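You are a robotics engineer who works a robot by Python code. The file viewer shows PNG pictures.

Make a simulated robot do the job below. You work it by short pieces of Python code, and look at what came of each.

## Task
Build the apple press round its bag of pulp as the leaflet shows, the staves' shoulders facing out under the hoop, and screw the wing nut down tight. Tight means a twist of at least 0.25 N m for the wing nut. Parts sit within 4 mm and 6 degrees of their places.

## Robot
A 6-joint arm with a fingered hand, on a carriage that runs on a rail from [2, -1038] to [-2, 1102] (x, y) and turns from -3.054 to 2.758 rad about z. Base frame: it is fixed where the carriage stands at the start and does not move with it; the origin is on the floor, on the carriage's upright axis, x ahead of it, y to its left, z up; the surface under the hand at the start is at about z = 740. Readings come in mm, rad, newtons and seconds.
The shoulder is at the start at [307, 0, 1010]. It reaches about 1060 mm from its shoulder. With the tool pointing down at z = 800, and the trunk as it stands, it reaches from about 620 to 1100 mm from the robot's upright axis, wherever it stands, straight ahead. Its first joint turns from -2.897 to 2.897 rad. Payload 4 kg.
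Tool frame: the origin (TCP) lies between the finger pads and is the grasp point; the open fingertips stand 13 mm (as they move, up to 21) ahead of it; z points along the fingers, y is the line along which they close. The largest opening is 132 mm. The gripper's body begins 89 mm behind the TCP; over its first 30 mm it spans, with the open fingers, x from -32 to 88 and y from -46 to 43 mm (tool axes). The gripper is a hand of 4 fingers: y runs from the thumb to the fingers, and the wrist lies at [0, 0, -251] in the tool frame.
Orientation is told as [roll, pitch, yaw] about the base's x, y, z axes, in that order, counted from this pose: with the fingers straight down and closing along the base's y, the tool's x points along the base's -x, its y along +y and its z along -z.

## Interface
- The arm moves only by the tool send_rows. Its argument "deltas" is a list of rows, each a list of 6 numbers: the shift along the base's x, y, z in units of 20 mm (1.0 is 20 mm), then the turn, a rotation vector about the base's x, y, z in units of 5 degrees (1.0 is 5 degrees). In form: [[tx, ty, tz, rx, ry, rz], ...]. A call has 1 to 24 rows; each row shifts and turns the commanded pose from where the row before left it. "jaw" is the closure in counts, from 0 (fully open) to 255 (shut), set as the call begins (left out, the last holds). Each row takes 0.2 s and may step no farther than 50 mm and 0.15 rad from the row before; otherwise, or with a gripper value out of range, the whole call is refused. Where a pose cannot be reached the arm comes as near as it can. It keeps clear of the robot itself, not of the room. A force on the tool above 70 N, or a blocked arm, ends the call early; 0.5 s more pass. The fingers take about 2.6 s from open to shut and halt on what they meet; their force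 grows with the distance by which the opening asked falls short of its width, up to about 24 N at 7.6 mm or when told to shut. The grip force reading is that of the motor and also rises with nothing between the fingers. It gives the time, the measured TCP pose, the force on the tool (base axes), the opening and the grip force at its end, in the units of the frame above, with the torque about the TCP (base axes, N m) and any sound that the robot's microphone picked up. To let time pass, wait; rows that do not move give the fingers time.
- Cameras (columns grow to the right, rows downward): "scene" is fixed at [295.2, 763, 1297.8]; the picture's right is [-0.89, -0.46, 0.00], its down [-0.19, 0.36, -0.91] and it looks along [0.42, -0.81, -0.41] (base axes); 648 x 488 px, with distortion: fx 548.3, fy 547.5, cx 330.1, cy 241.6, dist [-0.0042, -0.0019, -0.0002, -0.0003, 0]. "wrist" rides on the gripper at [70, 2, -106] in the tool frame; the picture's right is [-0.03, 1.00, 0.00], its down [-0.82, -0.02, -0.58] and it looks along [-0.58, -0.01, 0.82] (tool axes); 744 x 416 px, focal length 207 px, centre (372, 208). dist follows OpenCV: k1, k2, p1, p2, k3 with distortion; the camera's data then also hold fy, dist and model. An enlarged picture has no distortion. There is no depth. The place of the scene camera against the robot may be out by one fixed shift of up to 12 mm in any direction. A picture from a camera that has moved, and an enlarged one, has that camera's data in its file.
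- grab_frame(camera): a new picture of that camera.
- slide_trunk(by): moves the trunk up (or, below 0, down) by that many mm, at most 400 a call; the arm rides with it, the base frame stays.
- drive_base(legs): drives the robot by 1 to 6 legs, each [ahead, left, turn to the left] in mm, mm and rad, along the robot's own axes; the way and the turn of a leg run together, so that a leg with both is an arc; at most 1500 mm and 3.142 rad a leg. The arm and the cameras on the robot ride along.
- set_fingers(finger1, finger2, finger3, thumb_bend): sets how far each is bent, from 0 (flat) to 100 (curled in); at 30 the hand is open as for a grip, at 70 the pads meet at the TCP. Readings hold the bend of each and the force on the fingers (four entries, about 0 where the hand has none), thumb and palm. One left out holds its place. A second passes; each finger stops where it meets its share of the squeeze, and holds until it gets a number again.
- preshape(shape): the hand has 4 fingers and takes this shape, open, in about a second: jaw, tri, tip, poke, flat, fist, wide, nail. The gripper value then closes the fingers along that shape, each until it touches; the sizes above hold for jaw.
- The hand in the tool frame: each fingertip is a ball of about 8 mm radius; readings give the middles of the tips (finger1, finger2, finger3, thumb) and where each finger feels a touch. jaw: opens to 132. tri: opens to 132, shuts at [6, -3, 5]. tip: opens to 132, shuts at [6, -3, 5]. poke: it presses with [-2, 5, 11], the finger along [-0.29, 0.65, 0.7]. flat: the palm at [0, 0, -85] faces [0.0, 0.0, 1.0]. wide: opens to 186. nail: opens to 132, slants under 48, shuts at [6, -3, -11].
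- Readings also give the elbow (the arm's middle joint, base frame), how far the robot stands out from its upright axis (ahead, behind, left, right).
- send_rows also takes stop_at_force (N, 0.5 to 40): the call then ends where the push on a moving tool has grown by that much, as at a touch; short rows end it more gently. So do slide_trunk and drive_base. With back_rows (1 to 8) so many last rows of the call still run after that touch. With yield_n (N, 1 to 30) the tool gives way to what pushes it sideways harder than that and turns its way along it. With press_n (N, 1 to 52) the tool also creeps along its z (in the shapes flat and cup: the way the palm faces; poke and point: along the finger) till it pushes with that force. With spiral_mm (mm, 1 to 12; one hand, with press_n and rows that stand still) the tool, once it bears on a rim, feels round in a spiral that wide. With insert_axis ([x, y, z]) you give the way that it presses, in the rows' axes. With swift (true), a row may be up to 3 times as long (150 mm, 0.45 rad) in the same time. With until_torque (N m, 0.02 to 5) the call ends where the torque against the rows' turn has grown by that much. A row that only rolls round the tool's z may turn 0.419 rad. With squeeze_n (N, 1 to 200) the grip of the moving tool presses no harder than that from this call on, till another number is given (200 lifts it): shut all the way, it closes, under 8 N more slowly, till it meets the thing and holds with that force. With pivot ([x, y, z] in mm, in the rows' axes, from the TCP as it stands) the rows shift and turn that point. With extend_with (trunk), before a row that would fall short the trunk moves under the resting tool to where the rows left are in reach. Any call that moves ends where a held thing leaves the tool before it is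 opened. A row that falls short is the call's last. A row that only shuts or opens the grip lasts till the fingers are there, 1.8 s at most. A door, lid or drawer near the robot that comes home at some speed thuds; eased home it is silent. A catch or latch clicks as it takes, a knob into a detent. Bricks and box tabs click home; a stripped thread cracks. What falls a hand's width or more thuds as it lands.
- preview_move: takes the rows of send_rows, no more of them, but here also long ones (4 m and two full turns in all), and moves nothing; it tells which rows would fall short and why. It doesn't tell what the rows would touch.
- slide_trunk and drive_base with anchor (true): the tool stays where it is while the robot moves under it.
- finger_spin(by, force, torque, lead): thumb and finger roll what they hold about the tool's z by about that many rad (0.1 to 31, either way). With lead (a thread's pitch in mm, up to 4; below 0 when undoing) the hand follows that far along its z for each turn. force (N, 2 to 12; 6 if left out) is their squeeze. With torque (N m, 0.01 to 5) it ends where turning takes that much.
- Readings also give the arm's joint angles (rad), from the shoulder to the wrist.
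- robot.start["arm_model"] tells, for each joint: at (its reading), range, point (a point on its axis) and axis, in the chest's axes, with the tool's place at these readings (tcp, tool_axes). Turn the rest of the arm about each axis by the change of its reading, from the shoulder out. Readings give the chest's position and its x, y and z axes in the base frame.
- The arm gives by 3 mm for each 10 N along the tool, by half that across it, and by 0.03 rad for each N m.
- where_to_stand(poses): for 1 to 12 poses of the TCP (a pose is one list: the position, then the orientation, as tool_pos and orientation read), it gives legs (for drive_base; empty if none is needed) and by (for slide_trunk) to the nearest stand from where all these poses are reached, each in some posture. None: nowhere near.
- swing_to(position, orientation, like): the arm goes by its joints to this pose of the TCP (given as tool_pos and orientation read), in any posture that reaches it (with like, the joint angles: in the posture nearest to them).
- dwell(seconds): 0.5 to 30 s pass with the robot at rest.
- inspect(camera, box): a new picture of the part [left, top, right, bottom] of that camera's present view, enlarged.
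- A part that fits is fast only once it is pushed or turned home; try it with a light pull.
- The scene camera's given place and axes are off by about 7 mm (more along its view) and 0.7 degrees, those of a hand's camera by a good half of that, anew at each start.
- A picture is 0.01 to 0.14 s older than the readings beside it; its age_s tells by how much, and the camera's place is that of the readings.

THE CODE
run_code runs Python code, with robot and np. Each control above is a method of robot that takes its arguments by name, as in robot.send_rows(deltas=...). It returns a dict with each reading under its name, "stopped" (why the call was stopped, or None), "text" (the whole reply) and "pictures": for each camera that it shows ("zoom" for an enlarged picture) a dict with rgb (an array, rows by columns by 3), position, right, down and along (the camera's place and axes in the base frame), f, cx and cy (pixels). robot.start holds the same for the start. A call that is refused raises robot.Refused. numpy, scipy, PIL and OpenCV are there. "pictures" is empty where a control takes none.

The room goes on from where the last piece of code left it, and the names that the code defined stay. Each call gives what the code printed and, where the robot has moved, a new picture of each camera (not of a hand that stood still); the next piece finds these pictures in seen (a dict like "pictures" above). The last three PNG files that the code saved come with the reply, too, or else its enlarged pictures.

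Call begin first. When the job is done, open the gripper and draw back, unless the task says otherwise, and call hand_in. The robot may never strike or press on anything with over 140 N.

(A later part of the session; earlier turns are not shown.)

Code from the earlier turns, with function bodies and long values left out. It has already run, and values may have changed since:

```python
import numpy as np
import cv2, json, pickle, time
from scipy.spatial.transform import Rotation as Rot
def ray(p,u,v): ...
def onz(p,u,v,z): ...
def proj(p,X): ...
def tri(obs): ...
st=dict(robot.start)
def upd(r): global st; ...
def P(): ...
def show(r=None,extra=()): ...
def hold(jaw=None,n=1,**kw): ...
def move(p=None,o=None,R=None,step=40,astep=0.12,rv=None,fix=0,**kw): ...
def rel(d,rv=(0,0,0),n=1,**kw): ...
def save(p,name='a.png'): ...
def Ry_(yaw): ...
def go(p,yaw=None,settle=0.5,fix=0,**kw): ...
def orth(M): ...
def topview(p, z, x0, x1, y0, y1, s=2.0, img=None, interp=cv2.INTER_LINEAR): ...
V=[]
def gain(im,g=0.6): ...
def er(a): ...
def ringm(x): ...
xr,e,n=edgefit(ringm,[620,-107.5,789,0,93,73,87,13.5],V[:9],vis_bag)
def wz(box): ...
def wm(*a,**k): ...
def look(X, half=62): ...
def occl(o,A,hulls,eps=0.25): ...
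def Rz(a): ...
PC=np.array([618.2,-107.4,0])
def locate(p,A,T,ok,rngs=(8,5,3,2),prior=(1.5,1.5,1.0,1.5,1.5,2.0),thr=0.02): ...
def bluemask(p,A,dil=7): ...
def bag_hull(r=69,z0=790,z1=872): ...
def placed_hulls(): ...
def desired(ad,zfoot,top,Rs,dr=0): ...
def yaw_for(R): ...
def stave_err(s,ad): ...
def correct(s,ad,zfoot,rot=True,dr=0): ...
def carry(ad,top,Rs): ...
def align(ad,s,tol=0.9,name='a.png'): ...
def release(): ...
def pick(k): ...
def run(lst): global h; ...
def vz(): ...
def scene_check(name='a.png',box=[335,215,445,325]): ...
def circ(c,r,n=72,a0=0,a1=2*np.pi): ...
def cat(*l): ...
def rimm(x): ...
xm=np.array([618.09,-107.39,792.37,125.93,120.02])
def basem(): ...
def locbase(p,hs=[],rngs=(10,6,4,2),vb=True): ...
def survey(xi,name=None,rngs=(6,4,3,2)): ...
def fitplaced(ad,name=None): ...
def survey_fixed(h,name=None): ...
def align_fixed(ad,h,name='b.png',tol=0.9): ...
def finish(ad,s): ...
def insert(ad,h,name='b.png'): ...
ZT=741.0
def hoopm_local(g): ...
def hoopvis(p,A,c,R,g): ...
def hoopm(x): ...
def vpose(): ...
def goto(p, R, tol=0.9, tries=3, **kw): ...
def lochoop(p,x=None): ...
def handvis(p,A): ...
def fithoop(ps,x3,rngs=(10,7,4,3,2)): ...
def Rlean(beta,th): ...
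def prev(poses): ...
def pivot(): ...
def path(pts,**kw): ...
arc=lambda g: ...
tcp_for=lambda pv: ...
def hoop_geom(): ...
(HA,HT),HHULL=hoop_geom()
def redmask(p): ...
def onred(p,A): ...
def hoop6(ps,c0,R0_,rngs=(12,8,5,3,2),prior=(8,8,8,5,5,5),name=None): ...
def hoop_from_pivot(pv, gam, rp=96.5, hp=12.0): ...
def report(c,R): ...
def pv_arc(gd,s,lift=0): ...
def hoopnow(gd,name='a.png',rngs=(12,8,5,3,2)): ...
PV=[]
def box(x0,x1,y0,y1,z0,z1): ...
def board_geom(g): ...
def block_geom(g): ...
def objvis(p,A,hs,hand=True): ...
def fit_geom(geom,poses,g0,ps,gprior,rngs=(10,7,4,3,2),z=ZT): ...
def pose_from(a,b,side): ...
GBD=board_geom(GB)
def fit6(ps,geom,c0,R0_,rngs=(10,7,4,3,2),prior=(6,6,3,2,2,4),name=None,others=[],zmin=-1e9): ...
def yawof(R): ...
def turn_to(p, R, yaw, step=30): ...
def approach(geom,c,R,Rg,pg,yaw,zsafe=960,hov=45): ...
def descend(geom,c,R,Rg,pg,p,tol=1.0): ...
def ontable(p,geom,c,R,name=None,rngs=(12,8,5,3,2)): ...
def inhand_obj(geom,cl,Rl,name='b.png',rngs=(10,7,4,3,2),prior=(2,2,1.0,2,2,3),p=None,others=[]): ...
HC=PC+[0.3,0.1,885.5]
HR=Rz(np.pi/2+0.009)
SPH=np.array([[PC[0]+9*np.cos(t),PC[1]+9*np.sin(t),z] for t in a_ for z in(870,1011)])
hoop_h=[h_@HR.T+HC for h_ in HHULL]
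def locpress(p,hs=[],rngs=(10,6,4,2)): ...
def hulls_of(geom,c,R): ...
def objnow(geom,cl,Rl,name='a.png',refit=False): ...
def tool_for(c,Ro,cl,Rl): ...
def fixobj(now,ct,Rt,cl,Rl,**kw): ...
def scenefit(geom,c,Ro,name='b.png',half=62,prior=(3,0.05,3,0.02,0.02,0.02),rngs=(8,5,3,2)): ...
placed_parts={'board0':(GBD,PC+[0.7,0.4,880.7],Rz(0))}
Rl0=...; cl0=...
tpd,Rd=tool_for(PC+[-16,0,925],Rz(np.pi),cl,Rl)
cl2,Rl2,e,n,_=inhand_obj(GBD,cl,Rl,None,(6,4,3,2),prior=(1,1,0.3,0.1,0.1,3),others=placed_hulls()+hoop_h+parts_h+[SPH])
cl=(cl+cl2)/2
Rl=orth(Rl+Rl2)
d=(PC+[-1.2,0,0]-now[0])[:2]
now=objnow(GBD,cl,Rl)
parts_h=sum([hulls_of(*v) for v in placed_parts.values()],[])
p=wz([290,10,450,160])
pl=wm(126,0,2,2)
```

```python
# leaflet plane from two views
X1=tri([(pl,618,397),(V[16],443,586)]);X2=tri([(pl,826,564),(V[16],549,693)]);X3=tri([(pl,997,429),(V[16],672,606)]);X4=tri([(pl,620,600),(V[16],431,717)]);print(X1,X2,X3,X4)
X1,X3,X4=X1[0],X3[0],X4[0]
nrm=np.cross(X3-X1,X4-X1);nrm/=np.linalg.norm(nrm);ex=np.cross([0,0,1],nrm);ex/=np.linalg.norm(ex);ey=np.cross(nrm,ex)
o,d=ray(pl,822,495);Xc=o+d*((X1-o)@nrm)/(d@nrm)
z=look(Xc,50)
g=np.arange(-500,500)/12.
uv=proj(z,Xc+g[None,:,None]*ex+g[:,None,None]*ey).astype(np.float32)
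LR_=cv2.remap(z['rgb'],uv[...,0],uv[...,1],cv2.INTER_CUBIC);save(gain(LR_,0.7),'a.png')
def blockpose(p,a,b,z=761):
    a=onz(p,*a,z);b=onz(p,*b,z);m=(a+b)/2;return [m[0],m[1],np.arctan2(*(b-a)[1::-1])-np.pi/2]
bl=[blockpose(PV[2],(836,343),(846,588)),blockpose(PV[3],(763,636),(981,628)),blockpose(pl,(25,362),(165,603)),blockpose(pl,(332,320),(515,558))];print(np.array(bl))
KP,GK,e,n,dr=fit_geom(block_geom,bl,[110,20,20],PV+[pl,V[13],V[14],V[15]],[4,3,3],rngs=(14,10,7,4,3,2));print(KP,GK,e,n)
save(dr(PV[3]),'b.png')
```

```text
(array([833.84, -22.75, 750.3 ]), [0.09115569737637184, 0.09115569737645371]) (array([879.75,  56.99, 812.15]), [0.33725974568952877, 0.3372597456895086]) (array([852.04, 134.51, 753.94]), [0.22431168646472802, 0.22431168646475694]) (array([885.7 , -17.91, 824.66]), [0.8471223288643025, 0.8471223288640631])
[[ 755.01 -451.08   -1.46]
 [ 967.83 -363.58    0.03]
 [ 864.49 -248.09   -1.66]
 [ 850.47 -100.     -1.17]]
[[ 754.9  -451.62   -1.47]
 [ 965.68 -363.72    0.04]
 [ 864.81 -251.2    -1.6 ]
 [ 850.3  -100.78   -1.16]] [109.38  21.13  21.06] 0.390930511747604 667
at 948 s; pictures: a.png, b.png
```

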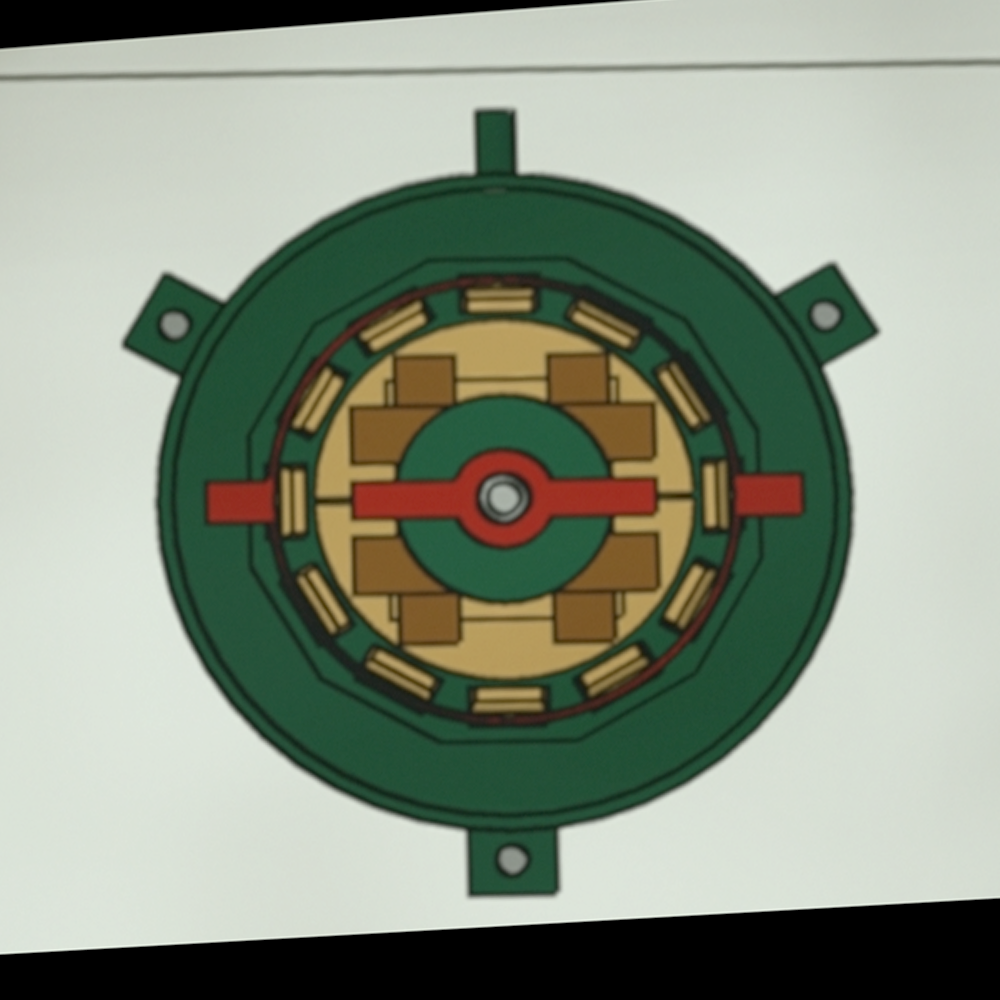

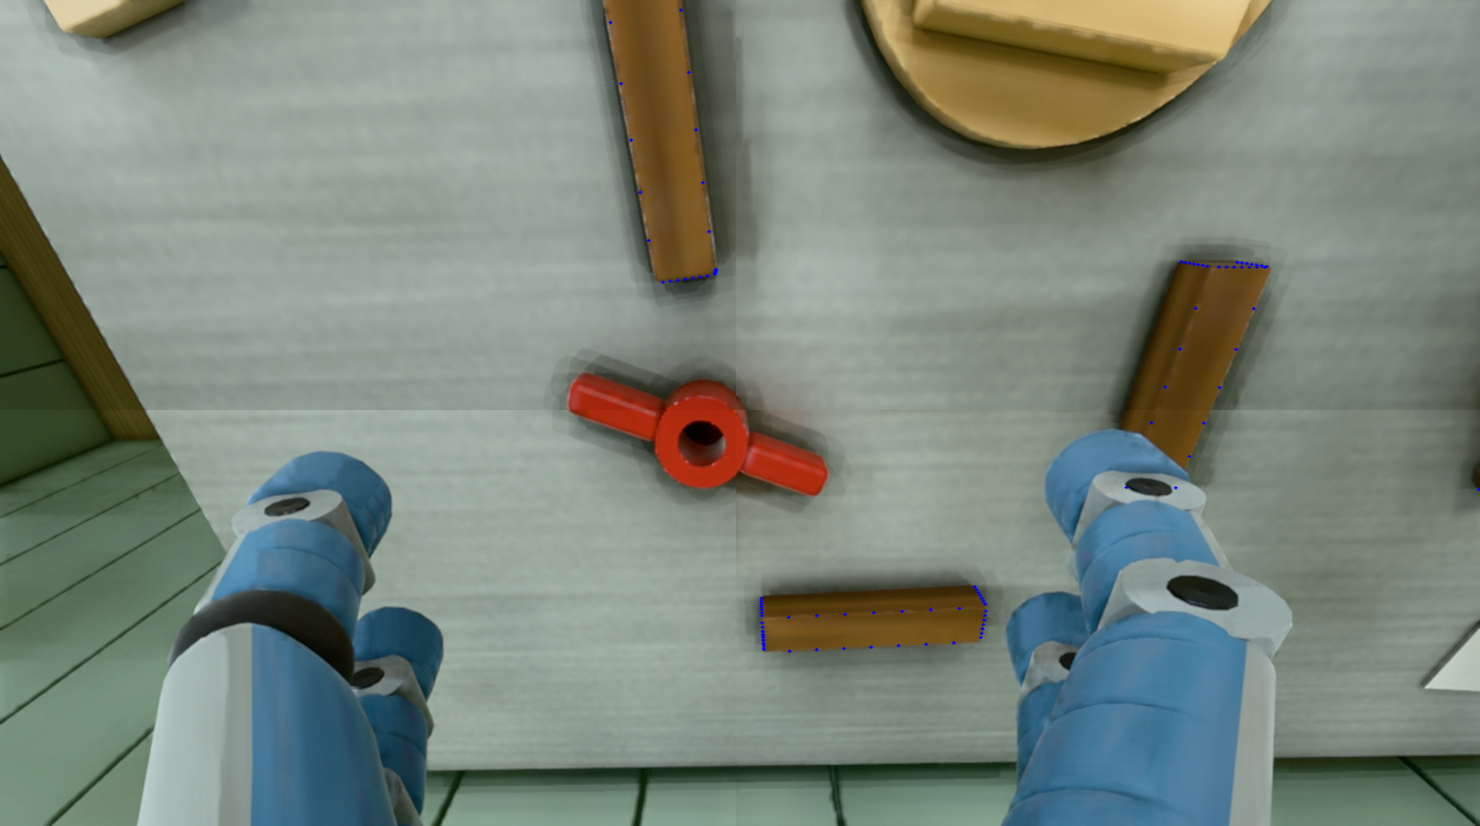

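```python
GKD=block_geom([109.6,21.4,21.4])
RgK=Ry_(-np.pi);pgK=np.array([0,0,12.0])-RgK@np.array([-18,0,5.5])
def get_block(i,flip,yaw):
    global cl,Rl
    a=KP[i][2]+(np.pi if flip else 0);c=np.r_[KP[i][:2],ZT];R=Rz(a)
    assert abs((a-np.pi-yaw+np.pi)%(2*np.pi)-np.pi)<0.05
    upd(robot.set_fingers(finger1=26,thumb_bend=24,finger2=32,finger3=32))
    c0=c.copy();c,R,e,n,p=approach(GKD,c,R,RgK,pgK,a-np.pi+2*np.pi*round((yaw-a+np.pi)/(2*np.pi)),zsafe=1040)
    if np.linalg.norm(c-c0)>5 or e>0.8 or n<20: print('not where expected');return False
    out=descend(GKD,c,R,RgK,pgK,p)
    if not out: return False
    c,R=out;tp,Rt=vpose();cl0,Rl0=Rt.T@(c-tp),Rt.T@R
    upd(robot.set_fingers(finger2=55,finger3=55));hold(n=2);show(extra=['fingertips','finger forces'])
    if min(st['finger forces'][1:3])<3: return False
    rel([0,0,20],n=5);rel([0,0,60],n=4);hold(n=3)
    cl,Rl,e,n,p=inhand_obj(GKD,cl0,Rl0,prior=(1,1,0.3,0.3,0.3,2));print(' in hand',cl-cl0,np.degrees(Rot.from_matrix(Rl@Rl0.T).as_rotvec()),e,n)
    cl=(cl+cl0)/2;Rl=orth(Rl+Rl0)
    return True
go([780,-60,1050],-1.5,settle=0)
r=upd(robot.drive_base(legs=[[0,-135,0]]));show(extra=['robot x, y, heading'])
print(get_block(3,False,-4.30))
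```

```text
t 952.4 pos [780.0, -194.4, 1050.8] ori [0.001, -0.008, -1.492] F [-0.4, -0.2, 0.4] T [0.03, -0.02, 0.0] w 131.9 gf 0.0 stop None ('robot x, y, heading', [-1.5, 8.1, -0.001])
 seen [ 0.22 -0.17 -0.  ] -0.92 0.16 37
  err [-1.56  1.22 43.58] [ 0.14  0.08 -0.81]
  fit 0.2 35
  err [ 1.25 -0.94  2.96] [-0.38 -0.32  0.19]
  fit 0.14 31
  err [ 0.72  0.46 -1.37] [ 0.09 -0.04  0.28]
  fit 0.3 33
t 970.4 pos [858.1, -115.9, 759.5] ori [0.002, 0.0, 1.964] F [0.7, -0.6, 0.4] T [0.02, 0.02, 0.01] w 143.4 gf 7.0 stop None ('fingertips', [[18.4, 78.6, 3.0], [-18.3, 59.7, 8.0], [-18.0, -60.9, 6.3], [18.0, -80.2, 3.2]]) ('finger forces', [0.1, 6.7, 6.7, 0.0, 0.0, 0.0])
 in hand [-0.94 -0.39 -0.24] [ 1.36 -3.28  0.63] 0.38 30
True
at 974 s; pictures: scene, wrist, a.png, b.png
```

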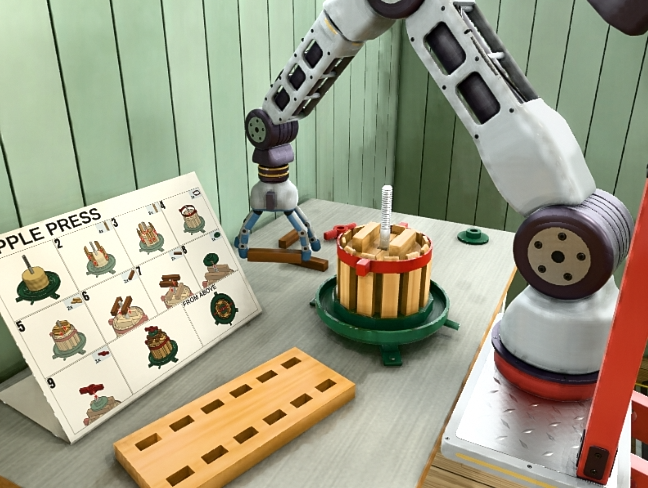

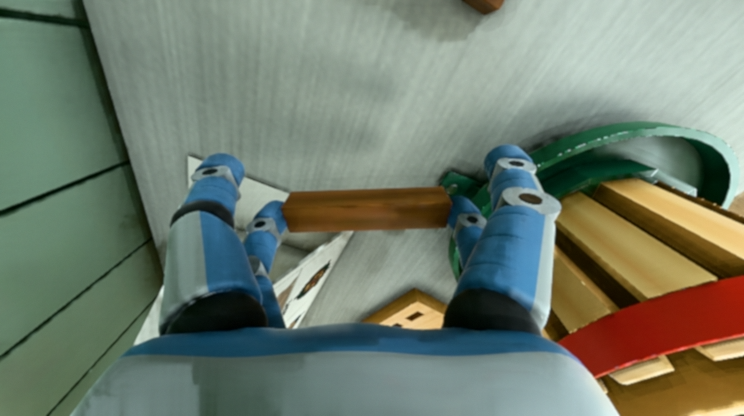

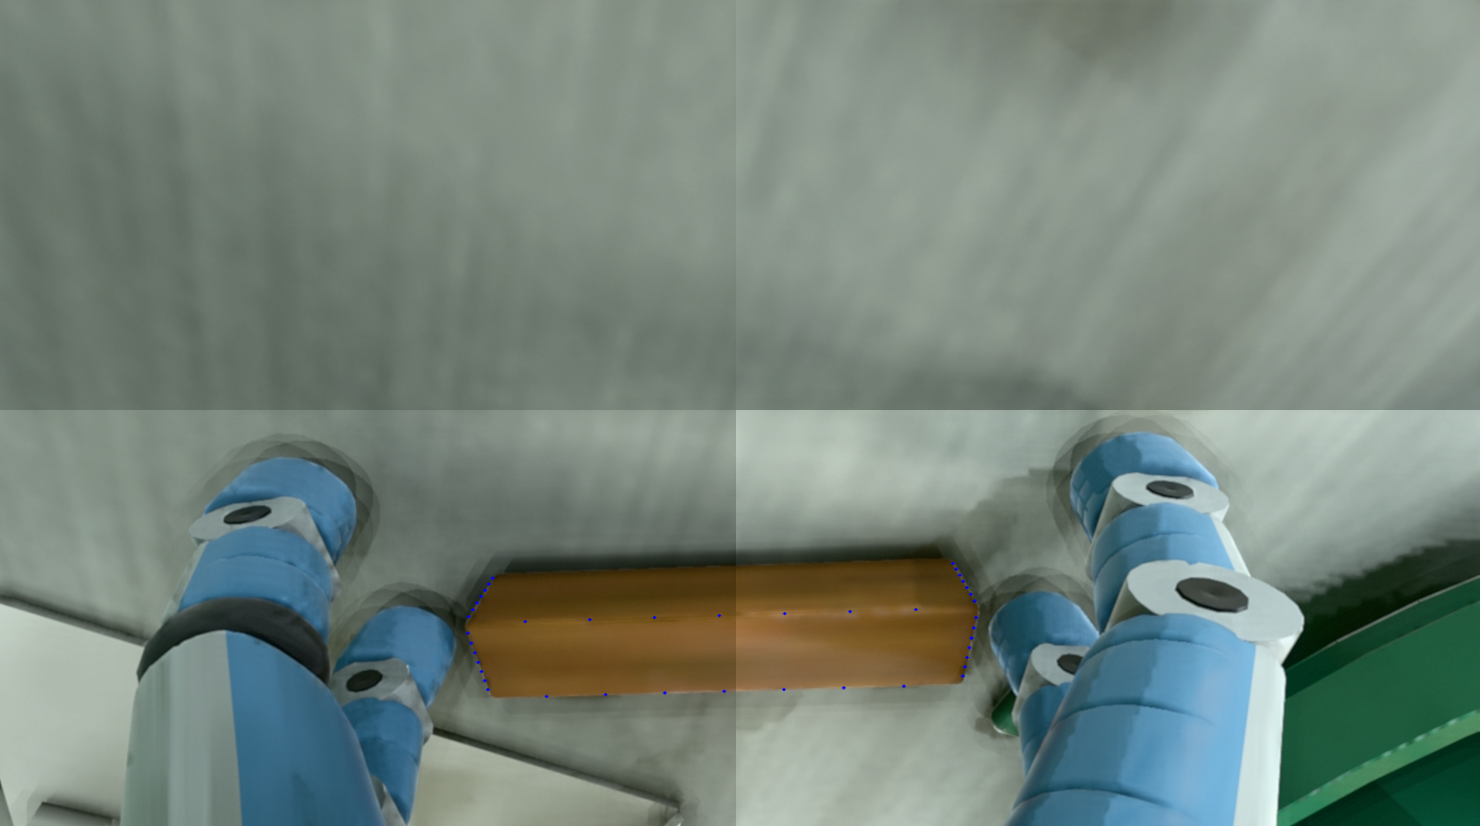

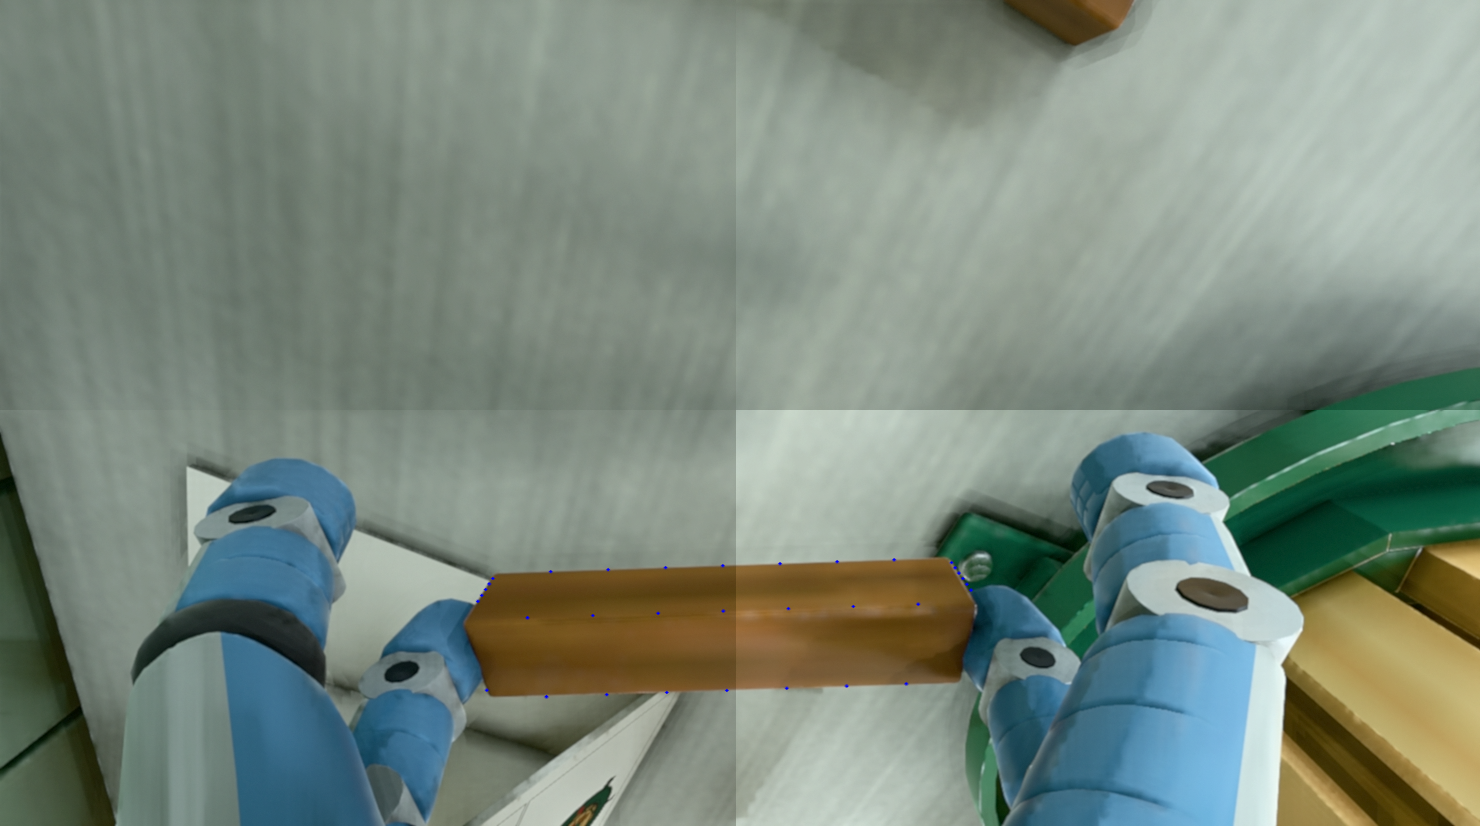

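```python
Rl=Rot.from_rotvec(-np.radians([0.68,-1.64,0.0])).as_matrix()@Rl;cl=cl-np.array([-0.47,-0.2,-0.12])*0.5
print(cl,np.degrees(Rot.from_matrix(Rl@RgK).as_rotvec()))
def locpress(p,hs=[],rngs=(10,6,4,2)):
    A,T=cat(circ(xm[:3],xm[3],120),circ(xm[:3],xm[4],120),ringm(xr),(HA@HR.T+HC,HT@HR.T))
    ok=bluemask(p,A)&handvis(p,A)&~occl(p['position'],A,hs+placed_hulls()+parts_h+[bag_hull(71),SPH],eps=-1.5)&~occl(p['position'],A,hoop_h,eps=0.2)
    ok[-len(HA):]=(bluemask(p,A)&handvis(p,A)&~occl(p['position'],A,hs+parts_h+[SPH],eps=-1.5)&~occl(p['position'],A,hoop_h+placed_hulls(),eps=0.2))[-len(HA):]
    q,x_,e,n=locate(p,A,T,ok,rngs=rngs,prior=(1,1,0.3,0.25,0.25,0.3));return q,x_,round(e,2),n,A[ok]
def put_block(name,off,a,zb,yaw):
    global parts_h
    ct=PC+[off[0],off[1],zb];Rt=Rz(a);outw=er(a)
    tpd,Rd=tool_for(ct+[0,0,10]+outw*3,Rt,cl,Rl)
    go(np.r_[P()[:2],1075],settle=0,step=25)
    go(np.r_[tpd[:2],1075],yaw,step=25,astep=0.1)
    goto(np.r_[tpd[:2],1050],Rd,tol=1.5,tries=2)
    if not goto(tpd,Rd,stop_at_force=3,tries=1): return False
    now=objnow(GKD,cl,Rl)
    for it in range(3):
        fixobj(now,ct+[0,0,4],Rt,cl,Rl,stop_at_force=3)
        now=objnow(GKD,cl,Rl)
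        if np.linalg.norm((now[0]-ct)[:2])<0.8: break
    r=rel([0,0,-10],n=10,stop_at_force=2.5);show();upd(robot.dwell(seconds=0.5))
    now=objnow(GKD,cl,Rl);scenefit(GKD,now[0],now[1])
    if not r['stopped'] or np.linalg.norm((now[0]-ct)[:2])>2.2: print('check');return False
    upd(robot.set_fingers(finger2=33,finger3=33));show(extra=['fingertips','finger forces'])
    r=rel(outw*1+[0,0,25],n=5,stop_at_force=3)
    rel(outw*10+[0,0,90],n=4)
    placed_parts[name]=(GKD,np.r_[now[0][:2],zb],Rz(yawof(now[1])));parts_h=sum([hulls_of(*v) for v in placed_parts.values()],[])
    return True
print(put_block('L1b',(0,-28),-np.pi/2,923,-4.712))
```

```text
[-17.39   0.63  17.83] [ 0.08 -0.07 -0.25]
  obj [  0.76 -32.43 931.97] rpy [  0.34   0.71 -89.76] loc [ 1.85 -2.51 -1.32 11.42  1.19  3.  ] 0.3 168
  obj [ -0.04 -28.13 927.43] rpy [  0.12   0.05 -90.28] loc [ 1.07 -3.17 -1.23 11.64  3.75  0.08] 0.37 187
t 989.8 pos [618.0, -150.2, 941.3] ori [-0.002, 0.012, 1.559] F [-0.5, 0.2, 0.6] T [0.01, 0.03, -0.03] w 143.5 gf 7.1 stop stopped in row 7: the force on the tool changed by as much as was asked; the commanded pose now lies on the row's line, as far along as the tool got
  obj [ -1.06 -26.4  922.29] rpy [  0.13   0.1  -90.37] loc [ 0.07 -2.66 -1.66 12.23  0.32 -0.04] 0.43 173
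  scene says [ -0.32 -26.4  923.25] 0.35 31
t 992.0 pos [617.5, -151.2, 940.1] ori [-0.001, 0.01, 1.56] F [0.8, -0.1, -0.1] T [0.01, 0.0, 0.02] w 143.7 gf 0.0 stop None ('fingertips', [[18.4, 78.6, 3.0], [-17.8, 68.6, 6.0], [-17.8, -68.9, 5.6], [18.0, -80.2, 3.2]]) ('finger forces', [0.0, 0.0, 0.0, 0.0, 0.0, 0.1])
True
at 995 s; pictures: scene, wrist, a.png, b.png
```

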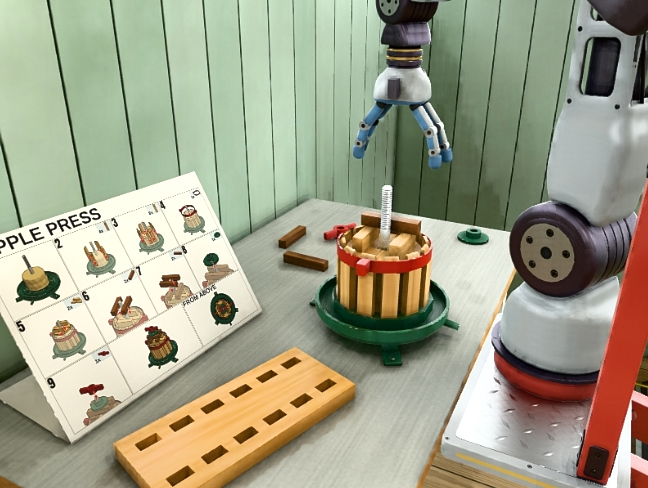

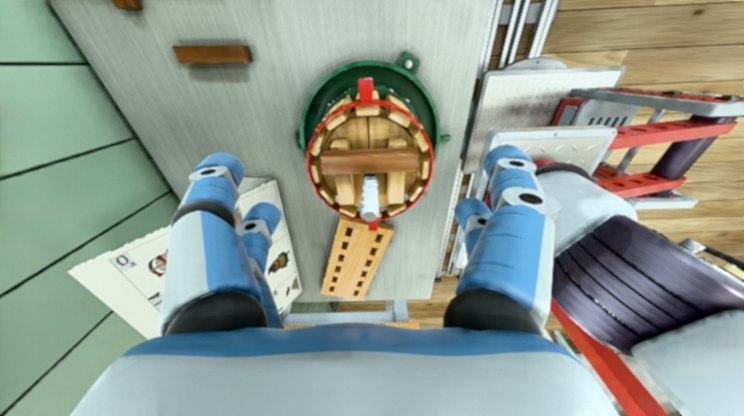

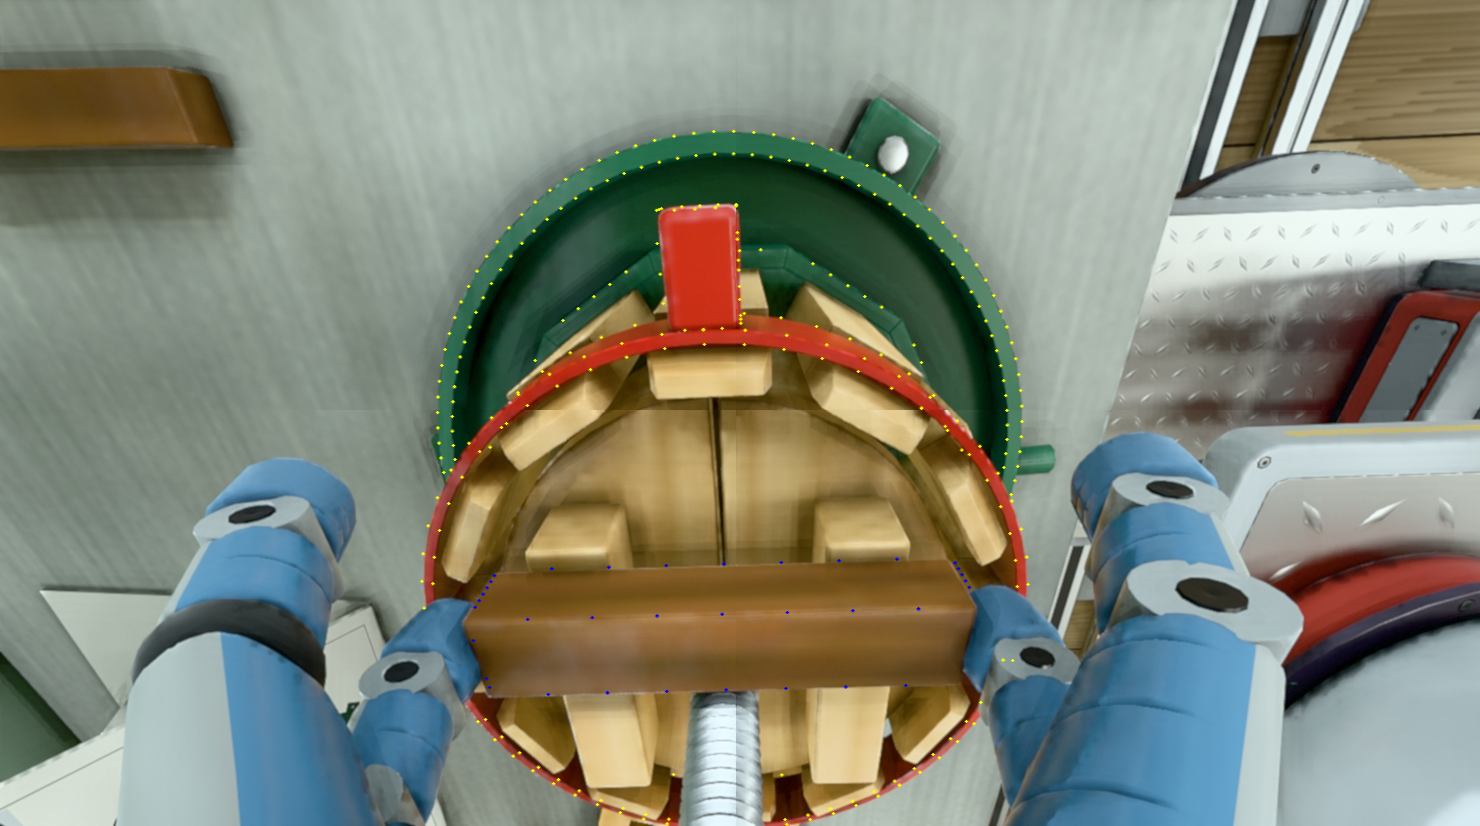

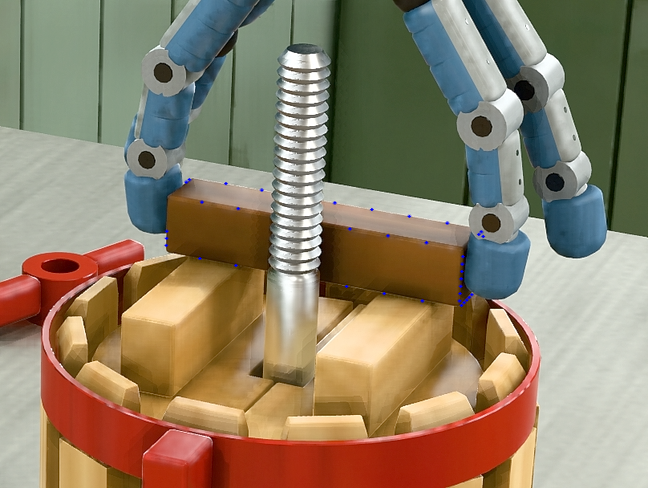

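```python
import inspect as _i
print(KP)
print(RgK, pgK)
show()
```

```text
[[ 754.9  -451.62   -1.47]
 [ 965.68 -363.72    0.04]
 [ 864.81 -251.2    -1.6 ]
 [ 850.3  -100.78   -1.16]]
[[ 1.  0.  0.]
 [ 0. -1.  0.]
 [ 0.  0. -1.]] [18.   0.  17.5]
t 994.6 pos [618.0, -158.9, 1057.9] ori [0.001, 0.015, 1.559] F [-0.4, 0.4, -0.3] T [-0.01, -0.02, 0.0] w 143.7 gf 0.1 stop None
at 995 s; pictures: none, as the robot has not moved
```

```python
def get_block(i,flip,yaw):
    global cl,Rl
    a=KP[i][2]+(np.pi if flip else 0);c=np.r_[KP[i][:2],ZT];R=Rz(a)
    assert abs((a-np.pi-yaw+np.pi)%(2*np.pi)-np.pi)<0.05
    upd(robot.set_fingers(finger1=26,thumb_bend=24,finger2=32,finger3=32))
    c0=c.copy();c,R,e,n,p=approach(GKD,c,R,RgK,pgK,a-np.pi+2*np.pi*round((yaw-a+np.pi)/(2*np.pi)),zsafe=1040)
    if np.linalg.norm(c-c0)>5 or e>0.8 or n<20: print('not where expected');return False
    out=descend(GKD,c,R,RgK,pgK,p)
    if not out: return False
    c,R=out;tp,Rt=vpose();cl0,Rl0=Rt.T@(c-tp),Rt.T@R
    upd(robot.set_fingers(finger2=55,finger3=55));hold(n=2);show(extra=['fingertips','finger forces'])
    if min(st['finger forces'][1:3])<3: return False
    rel([0,0,20],n=5);rel([0,0,60],n=4);hold(n=3)
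    cl,Rl,e,n,p=inhand_obj(GKD,cl0,Rl0,prior=(1,1,0.2,0.02,0.02,1.5));print(' in hand',cl0,cl-cl0,np.degrees(Rot.from_matrix(Rl@Rl0.T).as_rotvec()),e,n)
    cl=(cl+cl0)/2;Rl=orth(Rl+Rl0)
    return True
go(np.r_[P()[:2],1085])
print(get_block(0,True,-1.47))
```

```text
seen [-0.1  -1.15 -0.  ] 1.06 0.16 32
  err [-0.48  0.39 43.85] [-0.02 -0.21  1.35]
  fit 0.15 25
  err [-0.23 -1.51 -2.73] [-0.15 -0.2  -0.21]
  fit 0.2 32
  err [0.6  1.09 1.41] [-0.17 -0.29  0.02]
  fit 0.23 34
t 1015.1 pos [752.3, -432.8, 757.8] ori [-0.004, 0.002, -1.454] F [-0.4, 0.2, 0.2] T [0.01, 0.0, 0.0] w 143.2 gf 7.3 stop None ('fingertips', [[18.4, 78.6, 3.0], [-17.2, 60.4, 8.0], [-17.6, -60.9, 8.0], [18.0, -80.2, 3.2]]) ('finger forces', [0.0, 7.0, 7.2, 0.1, 0.1, 0.0])
 in hand [-18.88  -0.13  16.21] [-0.37 -0.27  0.3 ] [-0.    0.    0.78] 0.23 28
True
at 1018 s; pictures: scene, wrist, a.png, b.png
```

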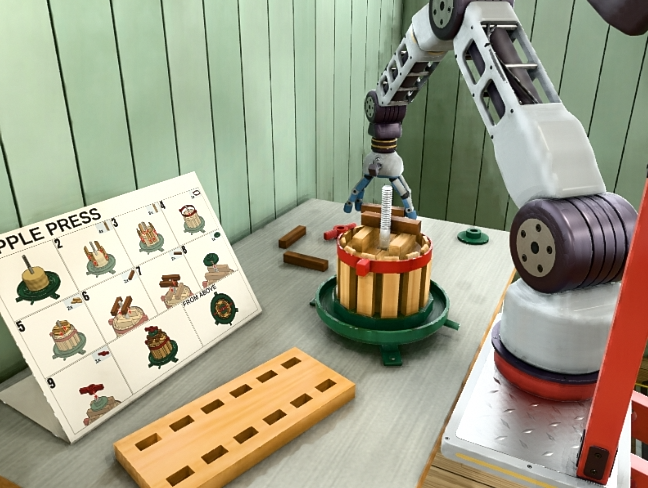

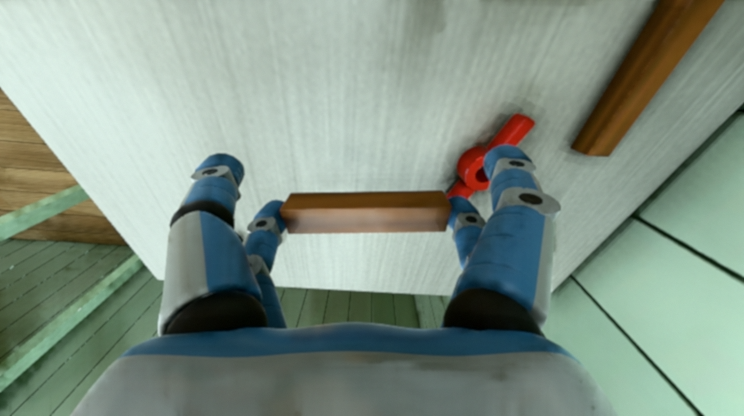

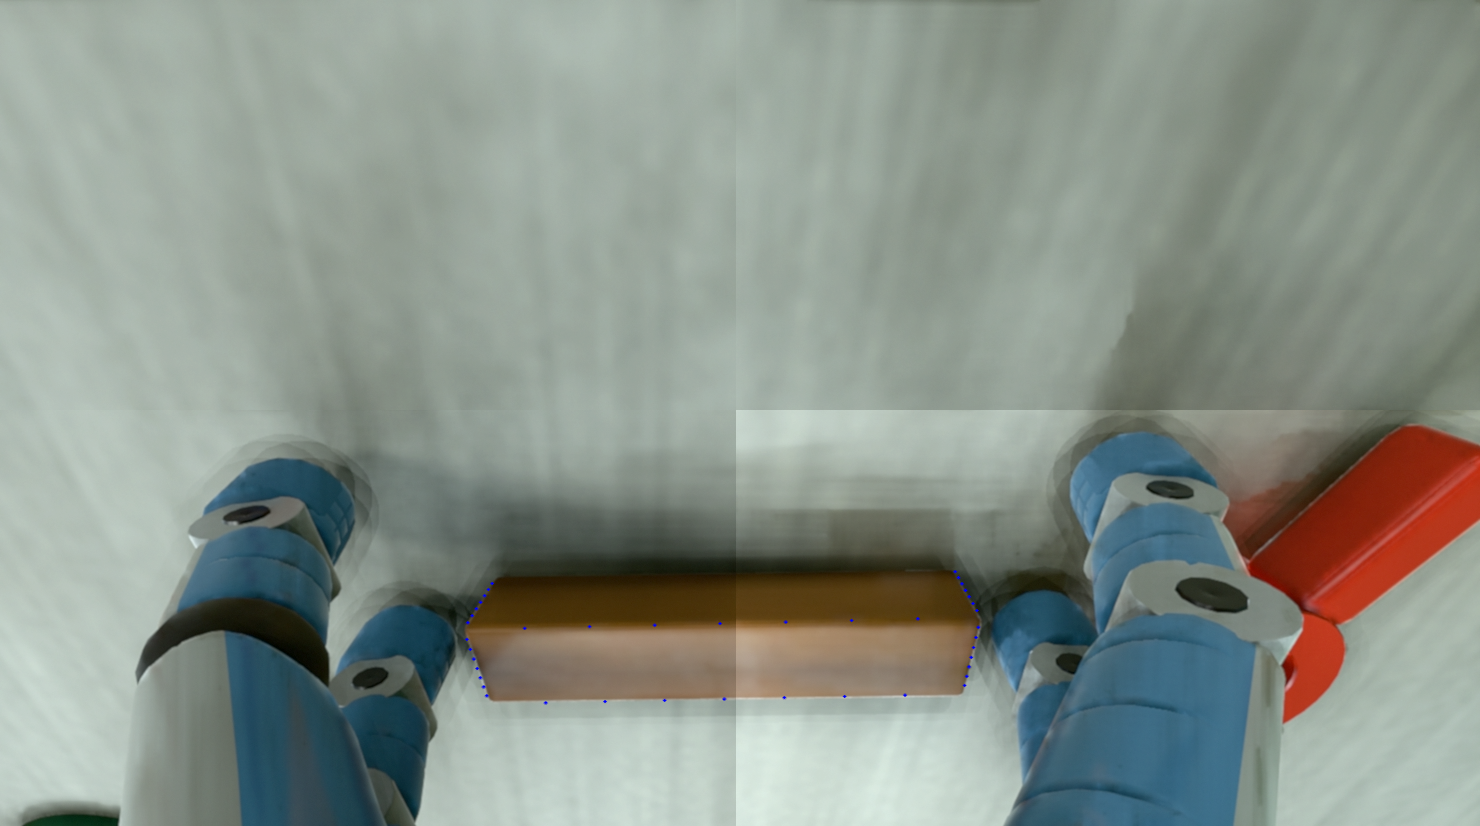

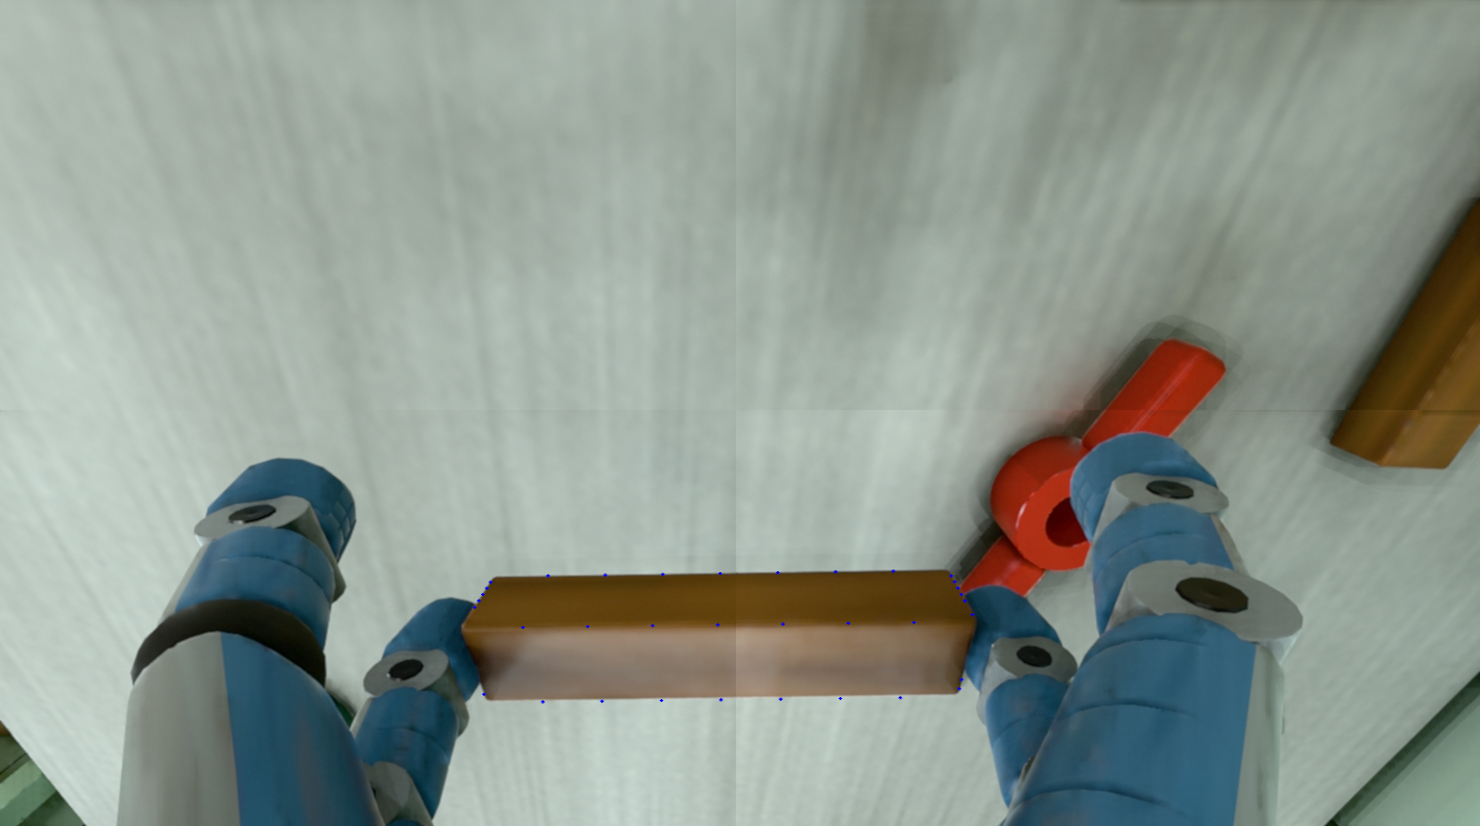

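```python
print(put_block('L1a',(0,28),np.pi/2,923,-1.571))
```

```text
obj [ -0.32  30.75 932.77] rpy [ 0.08 -0.43 90.11] loc [ 0.45 -2.1   0.33  6.07  0.13  0.  ] 0.33 136
  obj [  0.21  26.96 926.66] rpy [ 0.14 -0.44 90.05] loc [-0.19 -1.4   0.72  5.71  0.9   0.06] 0.36 146
  obj [ -0.81  28.56 926.77] rpy [-0.16  0.01 90.11] loc [ 0.56 -1.95  0.55  7.14  0.08 -0.01] 0.39 143
  obj [  0.6   28.22 928.11] rpy [-0.16  0.1  90.05] loc [-0.14 -1.68 -0.33  2.8   0.03  0.09] 0.41 146
t 1037.7 pos [619.9, -59.7, 938.3] ori [-0.002, -0.004, -1.569] F [-0.7, -0.4, 0.1] T [0.0, 0.06, -0.04] w 143.3 gf 7.3 stop stopped in row 8: the force on the tool changed by as much as was asked; the commanded pose now lies on the row's line, as far along as the tool got
  obj [  0.89  27.14 922.9 ] rpy [-0.08  0.09 90.06] loc [ 0.19 -1.19  0.16  5.12 -0.31  0.08] 0.39 138
  scene says [  1.08  27.14 923.52] 0.34 32
t 1039.3 pos [619.9, -59.7, 938.1] ori [-0.002, -0.003, -1.569] F [-0.4, 0.0, -0.4] T [0.02, 0.04, -0.03] w 143.6 gf 0.0 stop None ('fingertips', [[18.4, 78.6, 3.0], [-18.2, 69.0, 6.4], [-17.8, -67.5, 6.9], [18.0, -80.2, 3.2]]) ('finger forces', [0.0, 0.0, 0.0, 0.0, 0.0, 0.0])
True
at 1042 s; pictures: scene, wrist, a.png, b.png
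```

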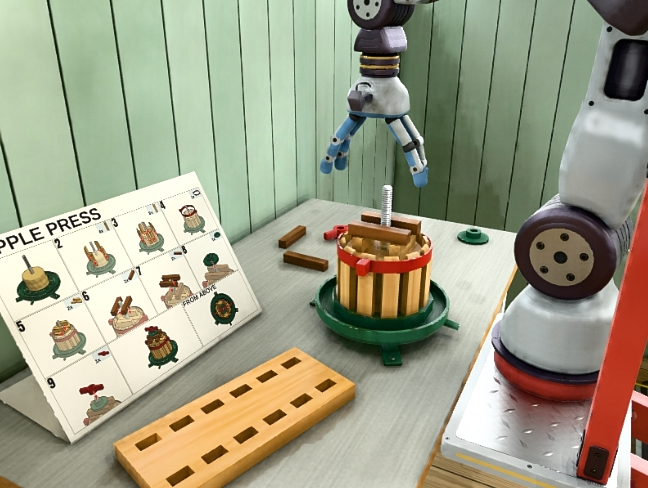

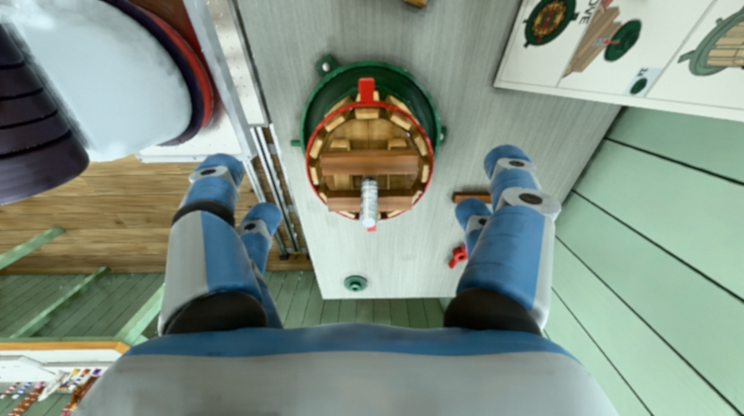

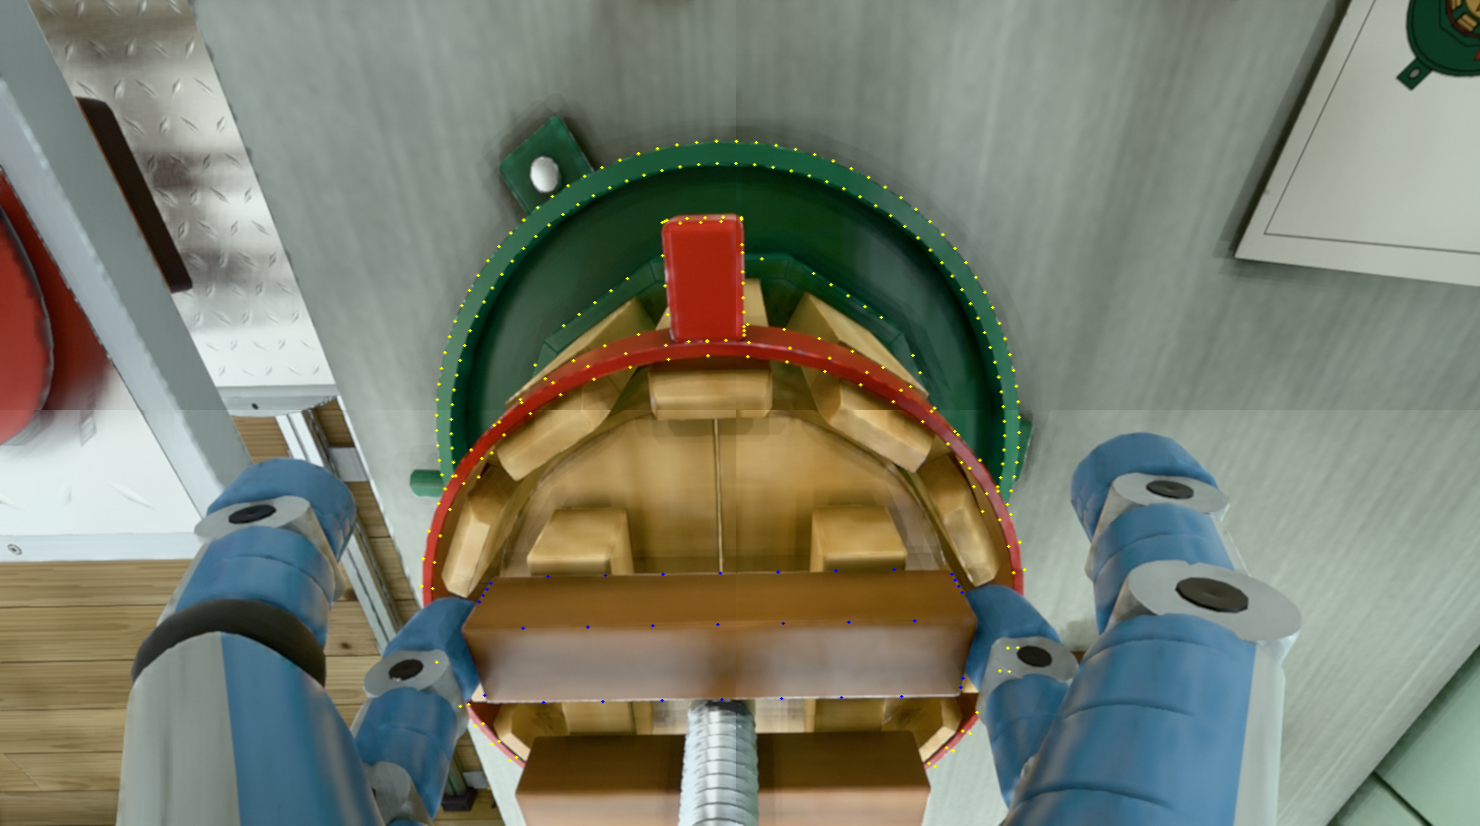

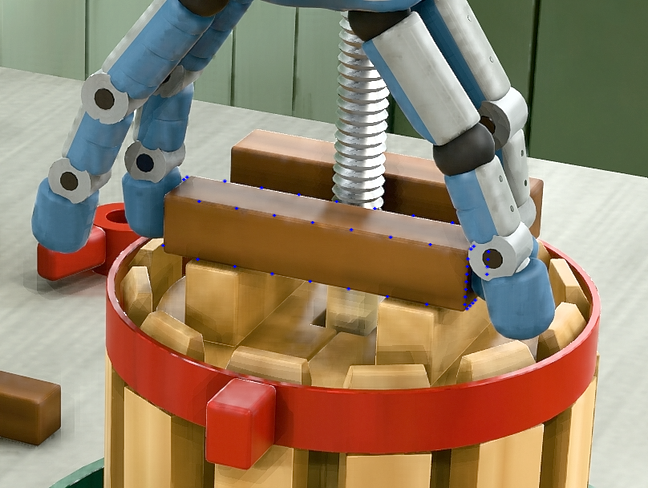

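```python
go(np.r_[P()[:2],1085])
print(get_block(1,True,0.04))
```

```text
seen [ 0.57  0.82 -0.  ] -0.44 0.14 33
  err [-1.08  0.88 47.01] [-0.06 -0.08 -0.6 ]
  fit 0.11 27
  err [-0.05  0.82 -1.38] [ 0.44  0.18 -0.07]
  fit 0.26 32
  err [-0.1   0.34 -0.4 ] [-0.07 -0.14  0.3 ]
t 1058.3 pos [948.4, -363.5, 757.3] ori [0.001, 0.002, 0.038] F [-0.4, 0.8, 0.4] T [-0.04, 0.0, 0.0] w 143.5 gf 6.5 stop None ('fingertips', [[18.4, 78.6, 3.0], [-17.8, 60.4, 7.1], [-17.6, -61.6, 8.1], [18.0, -80.2, 3.2]]) ('finger forces', [0.1, 6.6, 6.7, 0.0, 0.1, 0.0])
 in hand [-18.27   0.28  17.05] [ 0.05 -0.42  0.24] [-0.   -0.    0.35] 0.11 27
True
at 1062 s; pictures: scene, wrist, a.png, b.png
```

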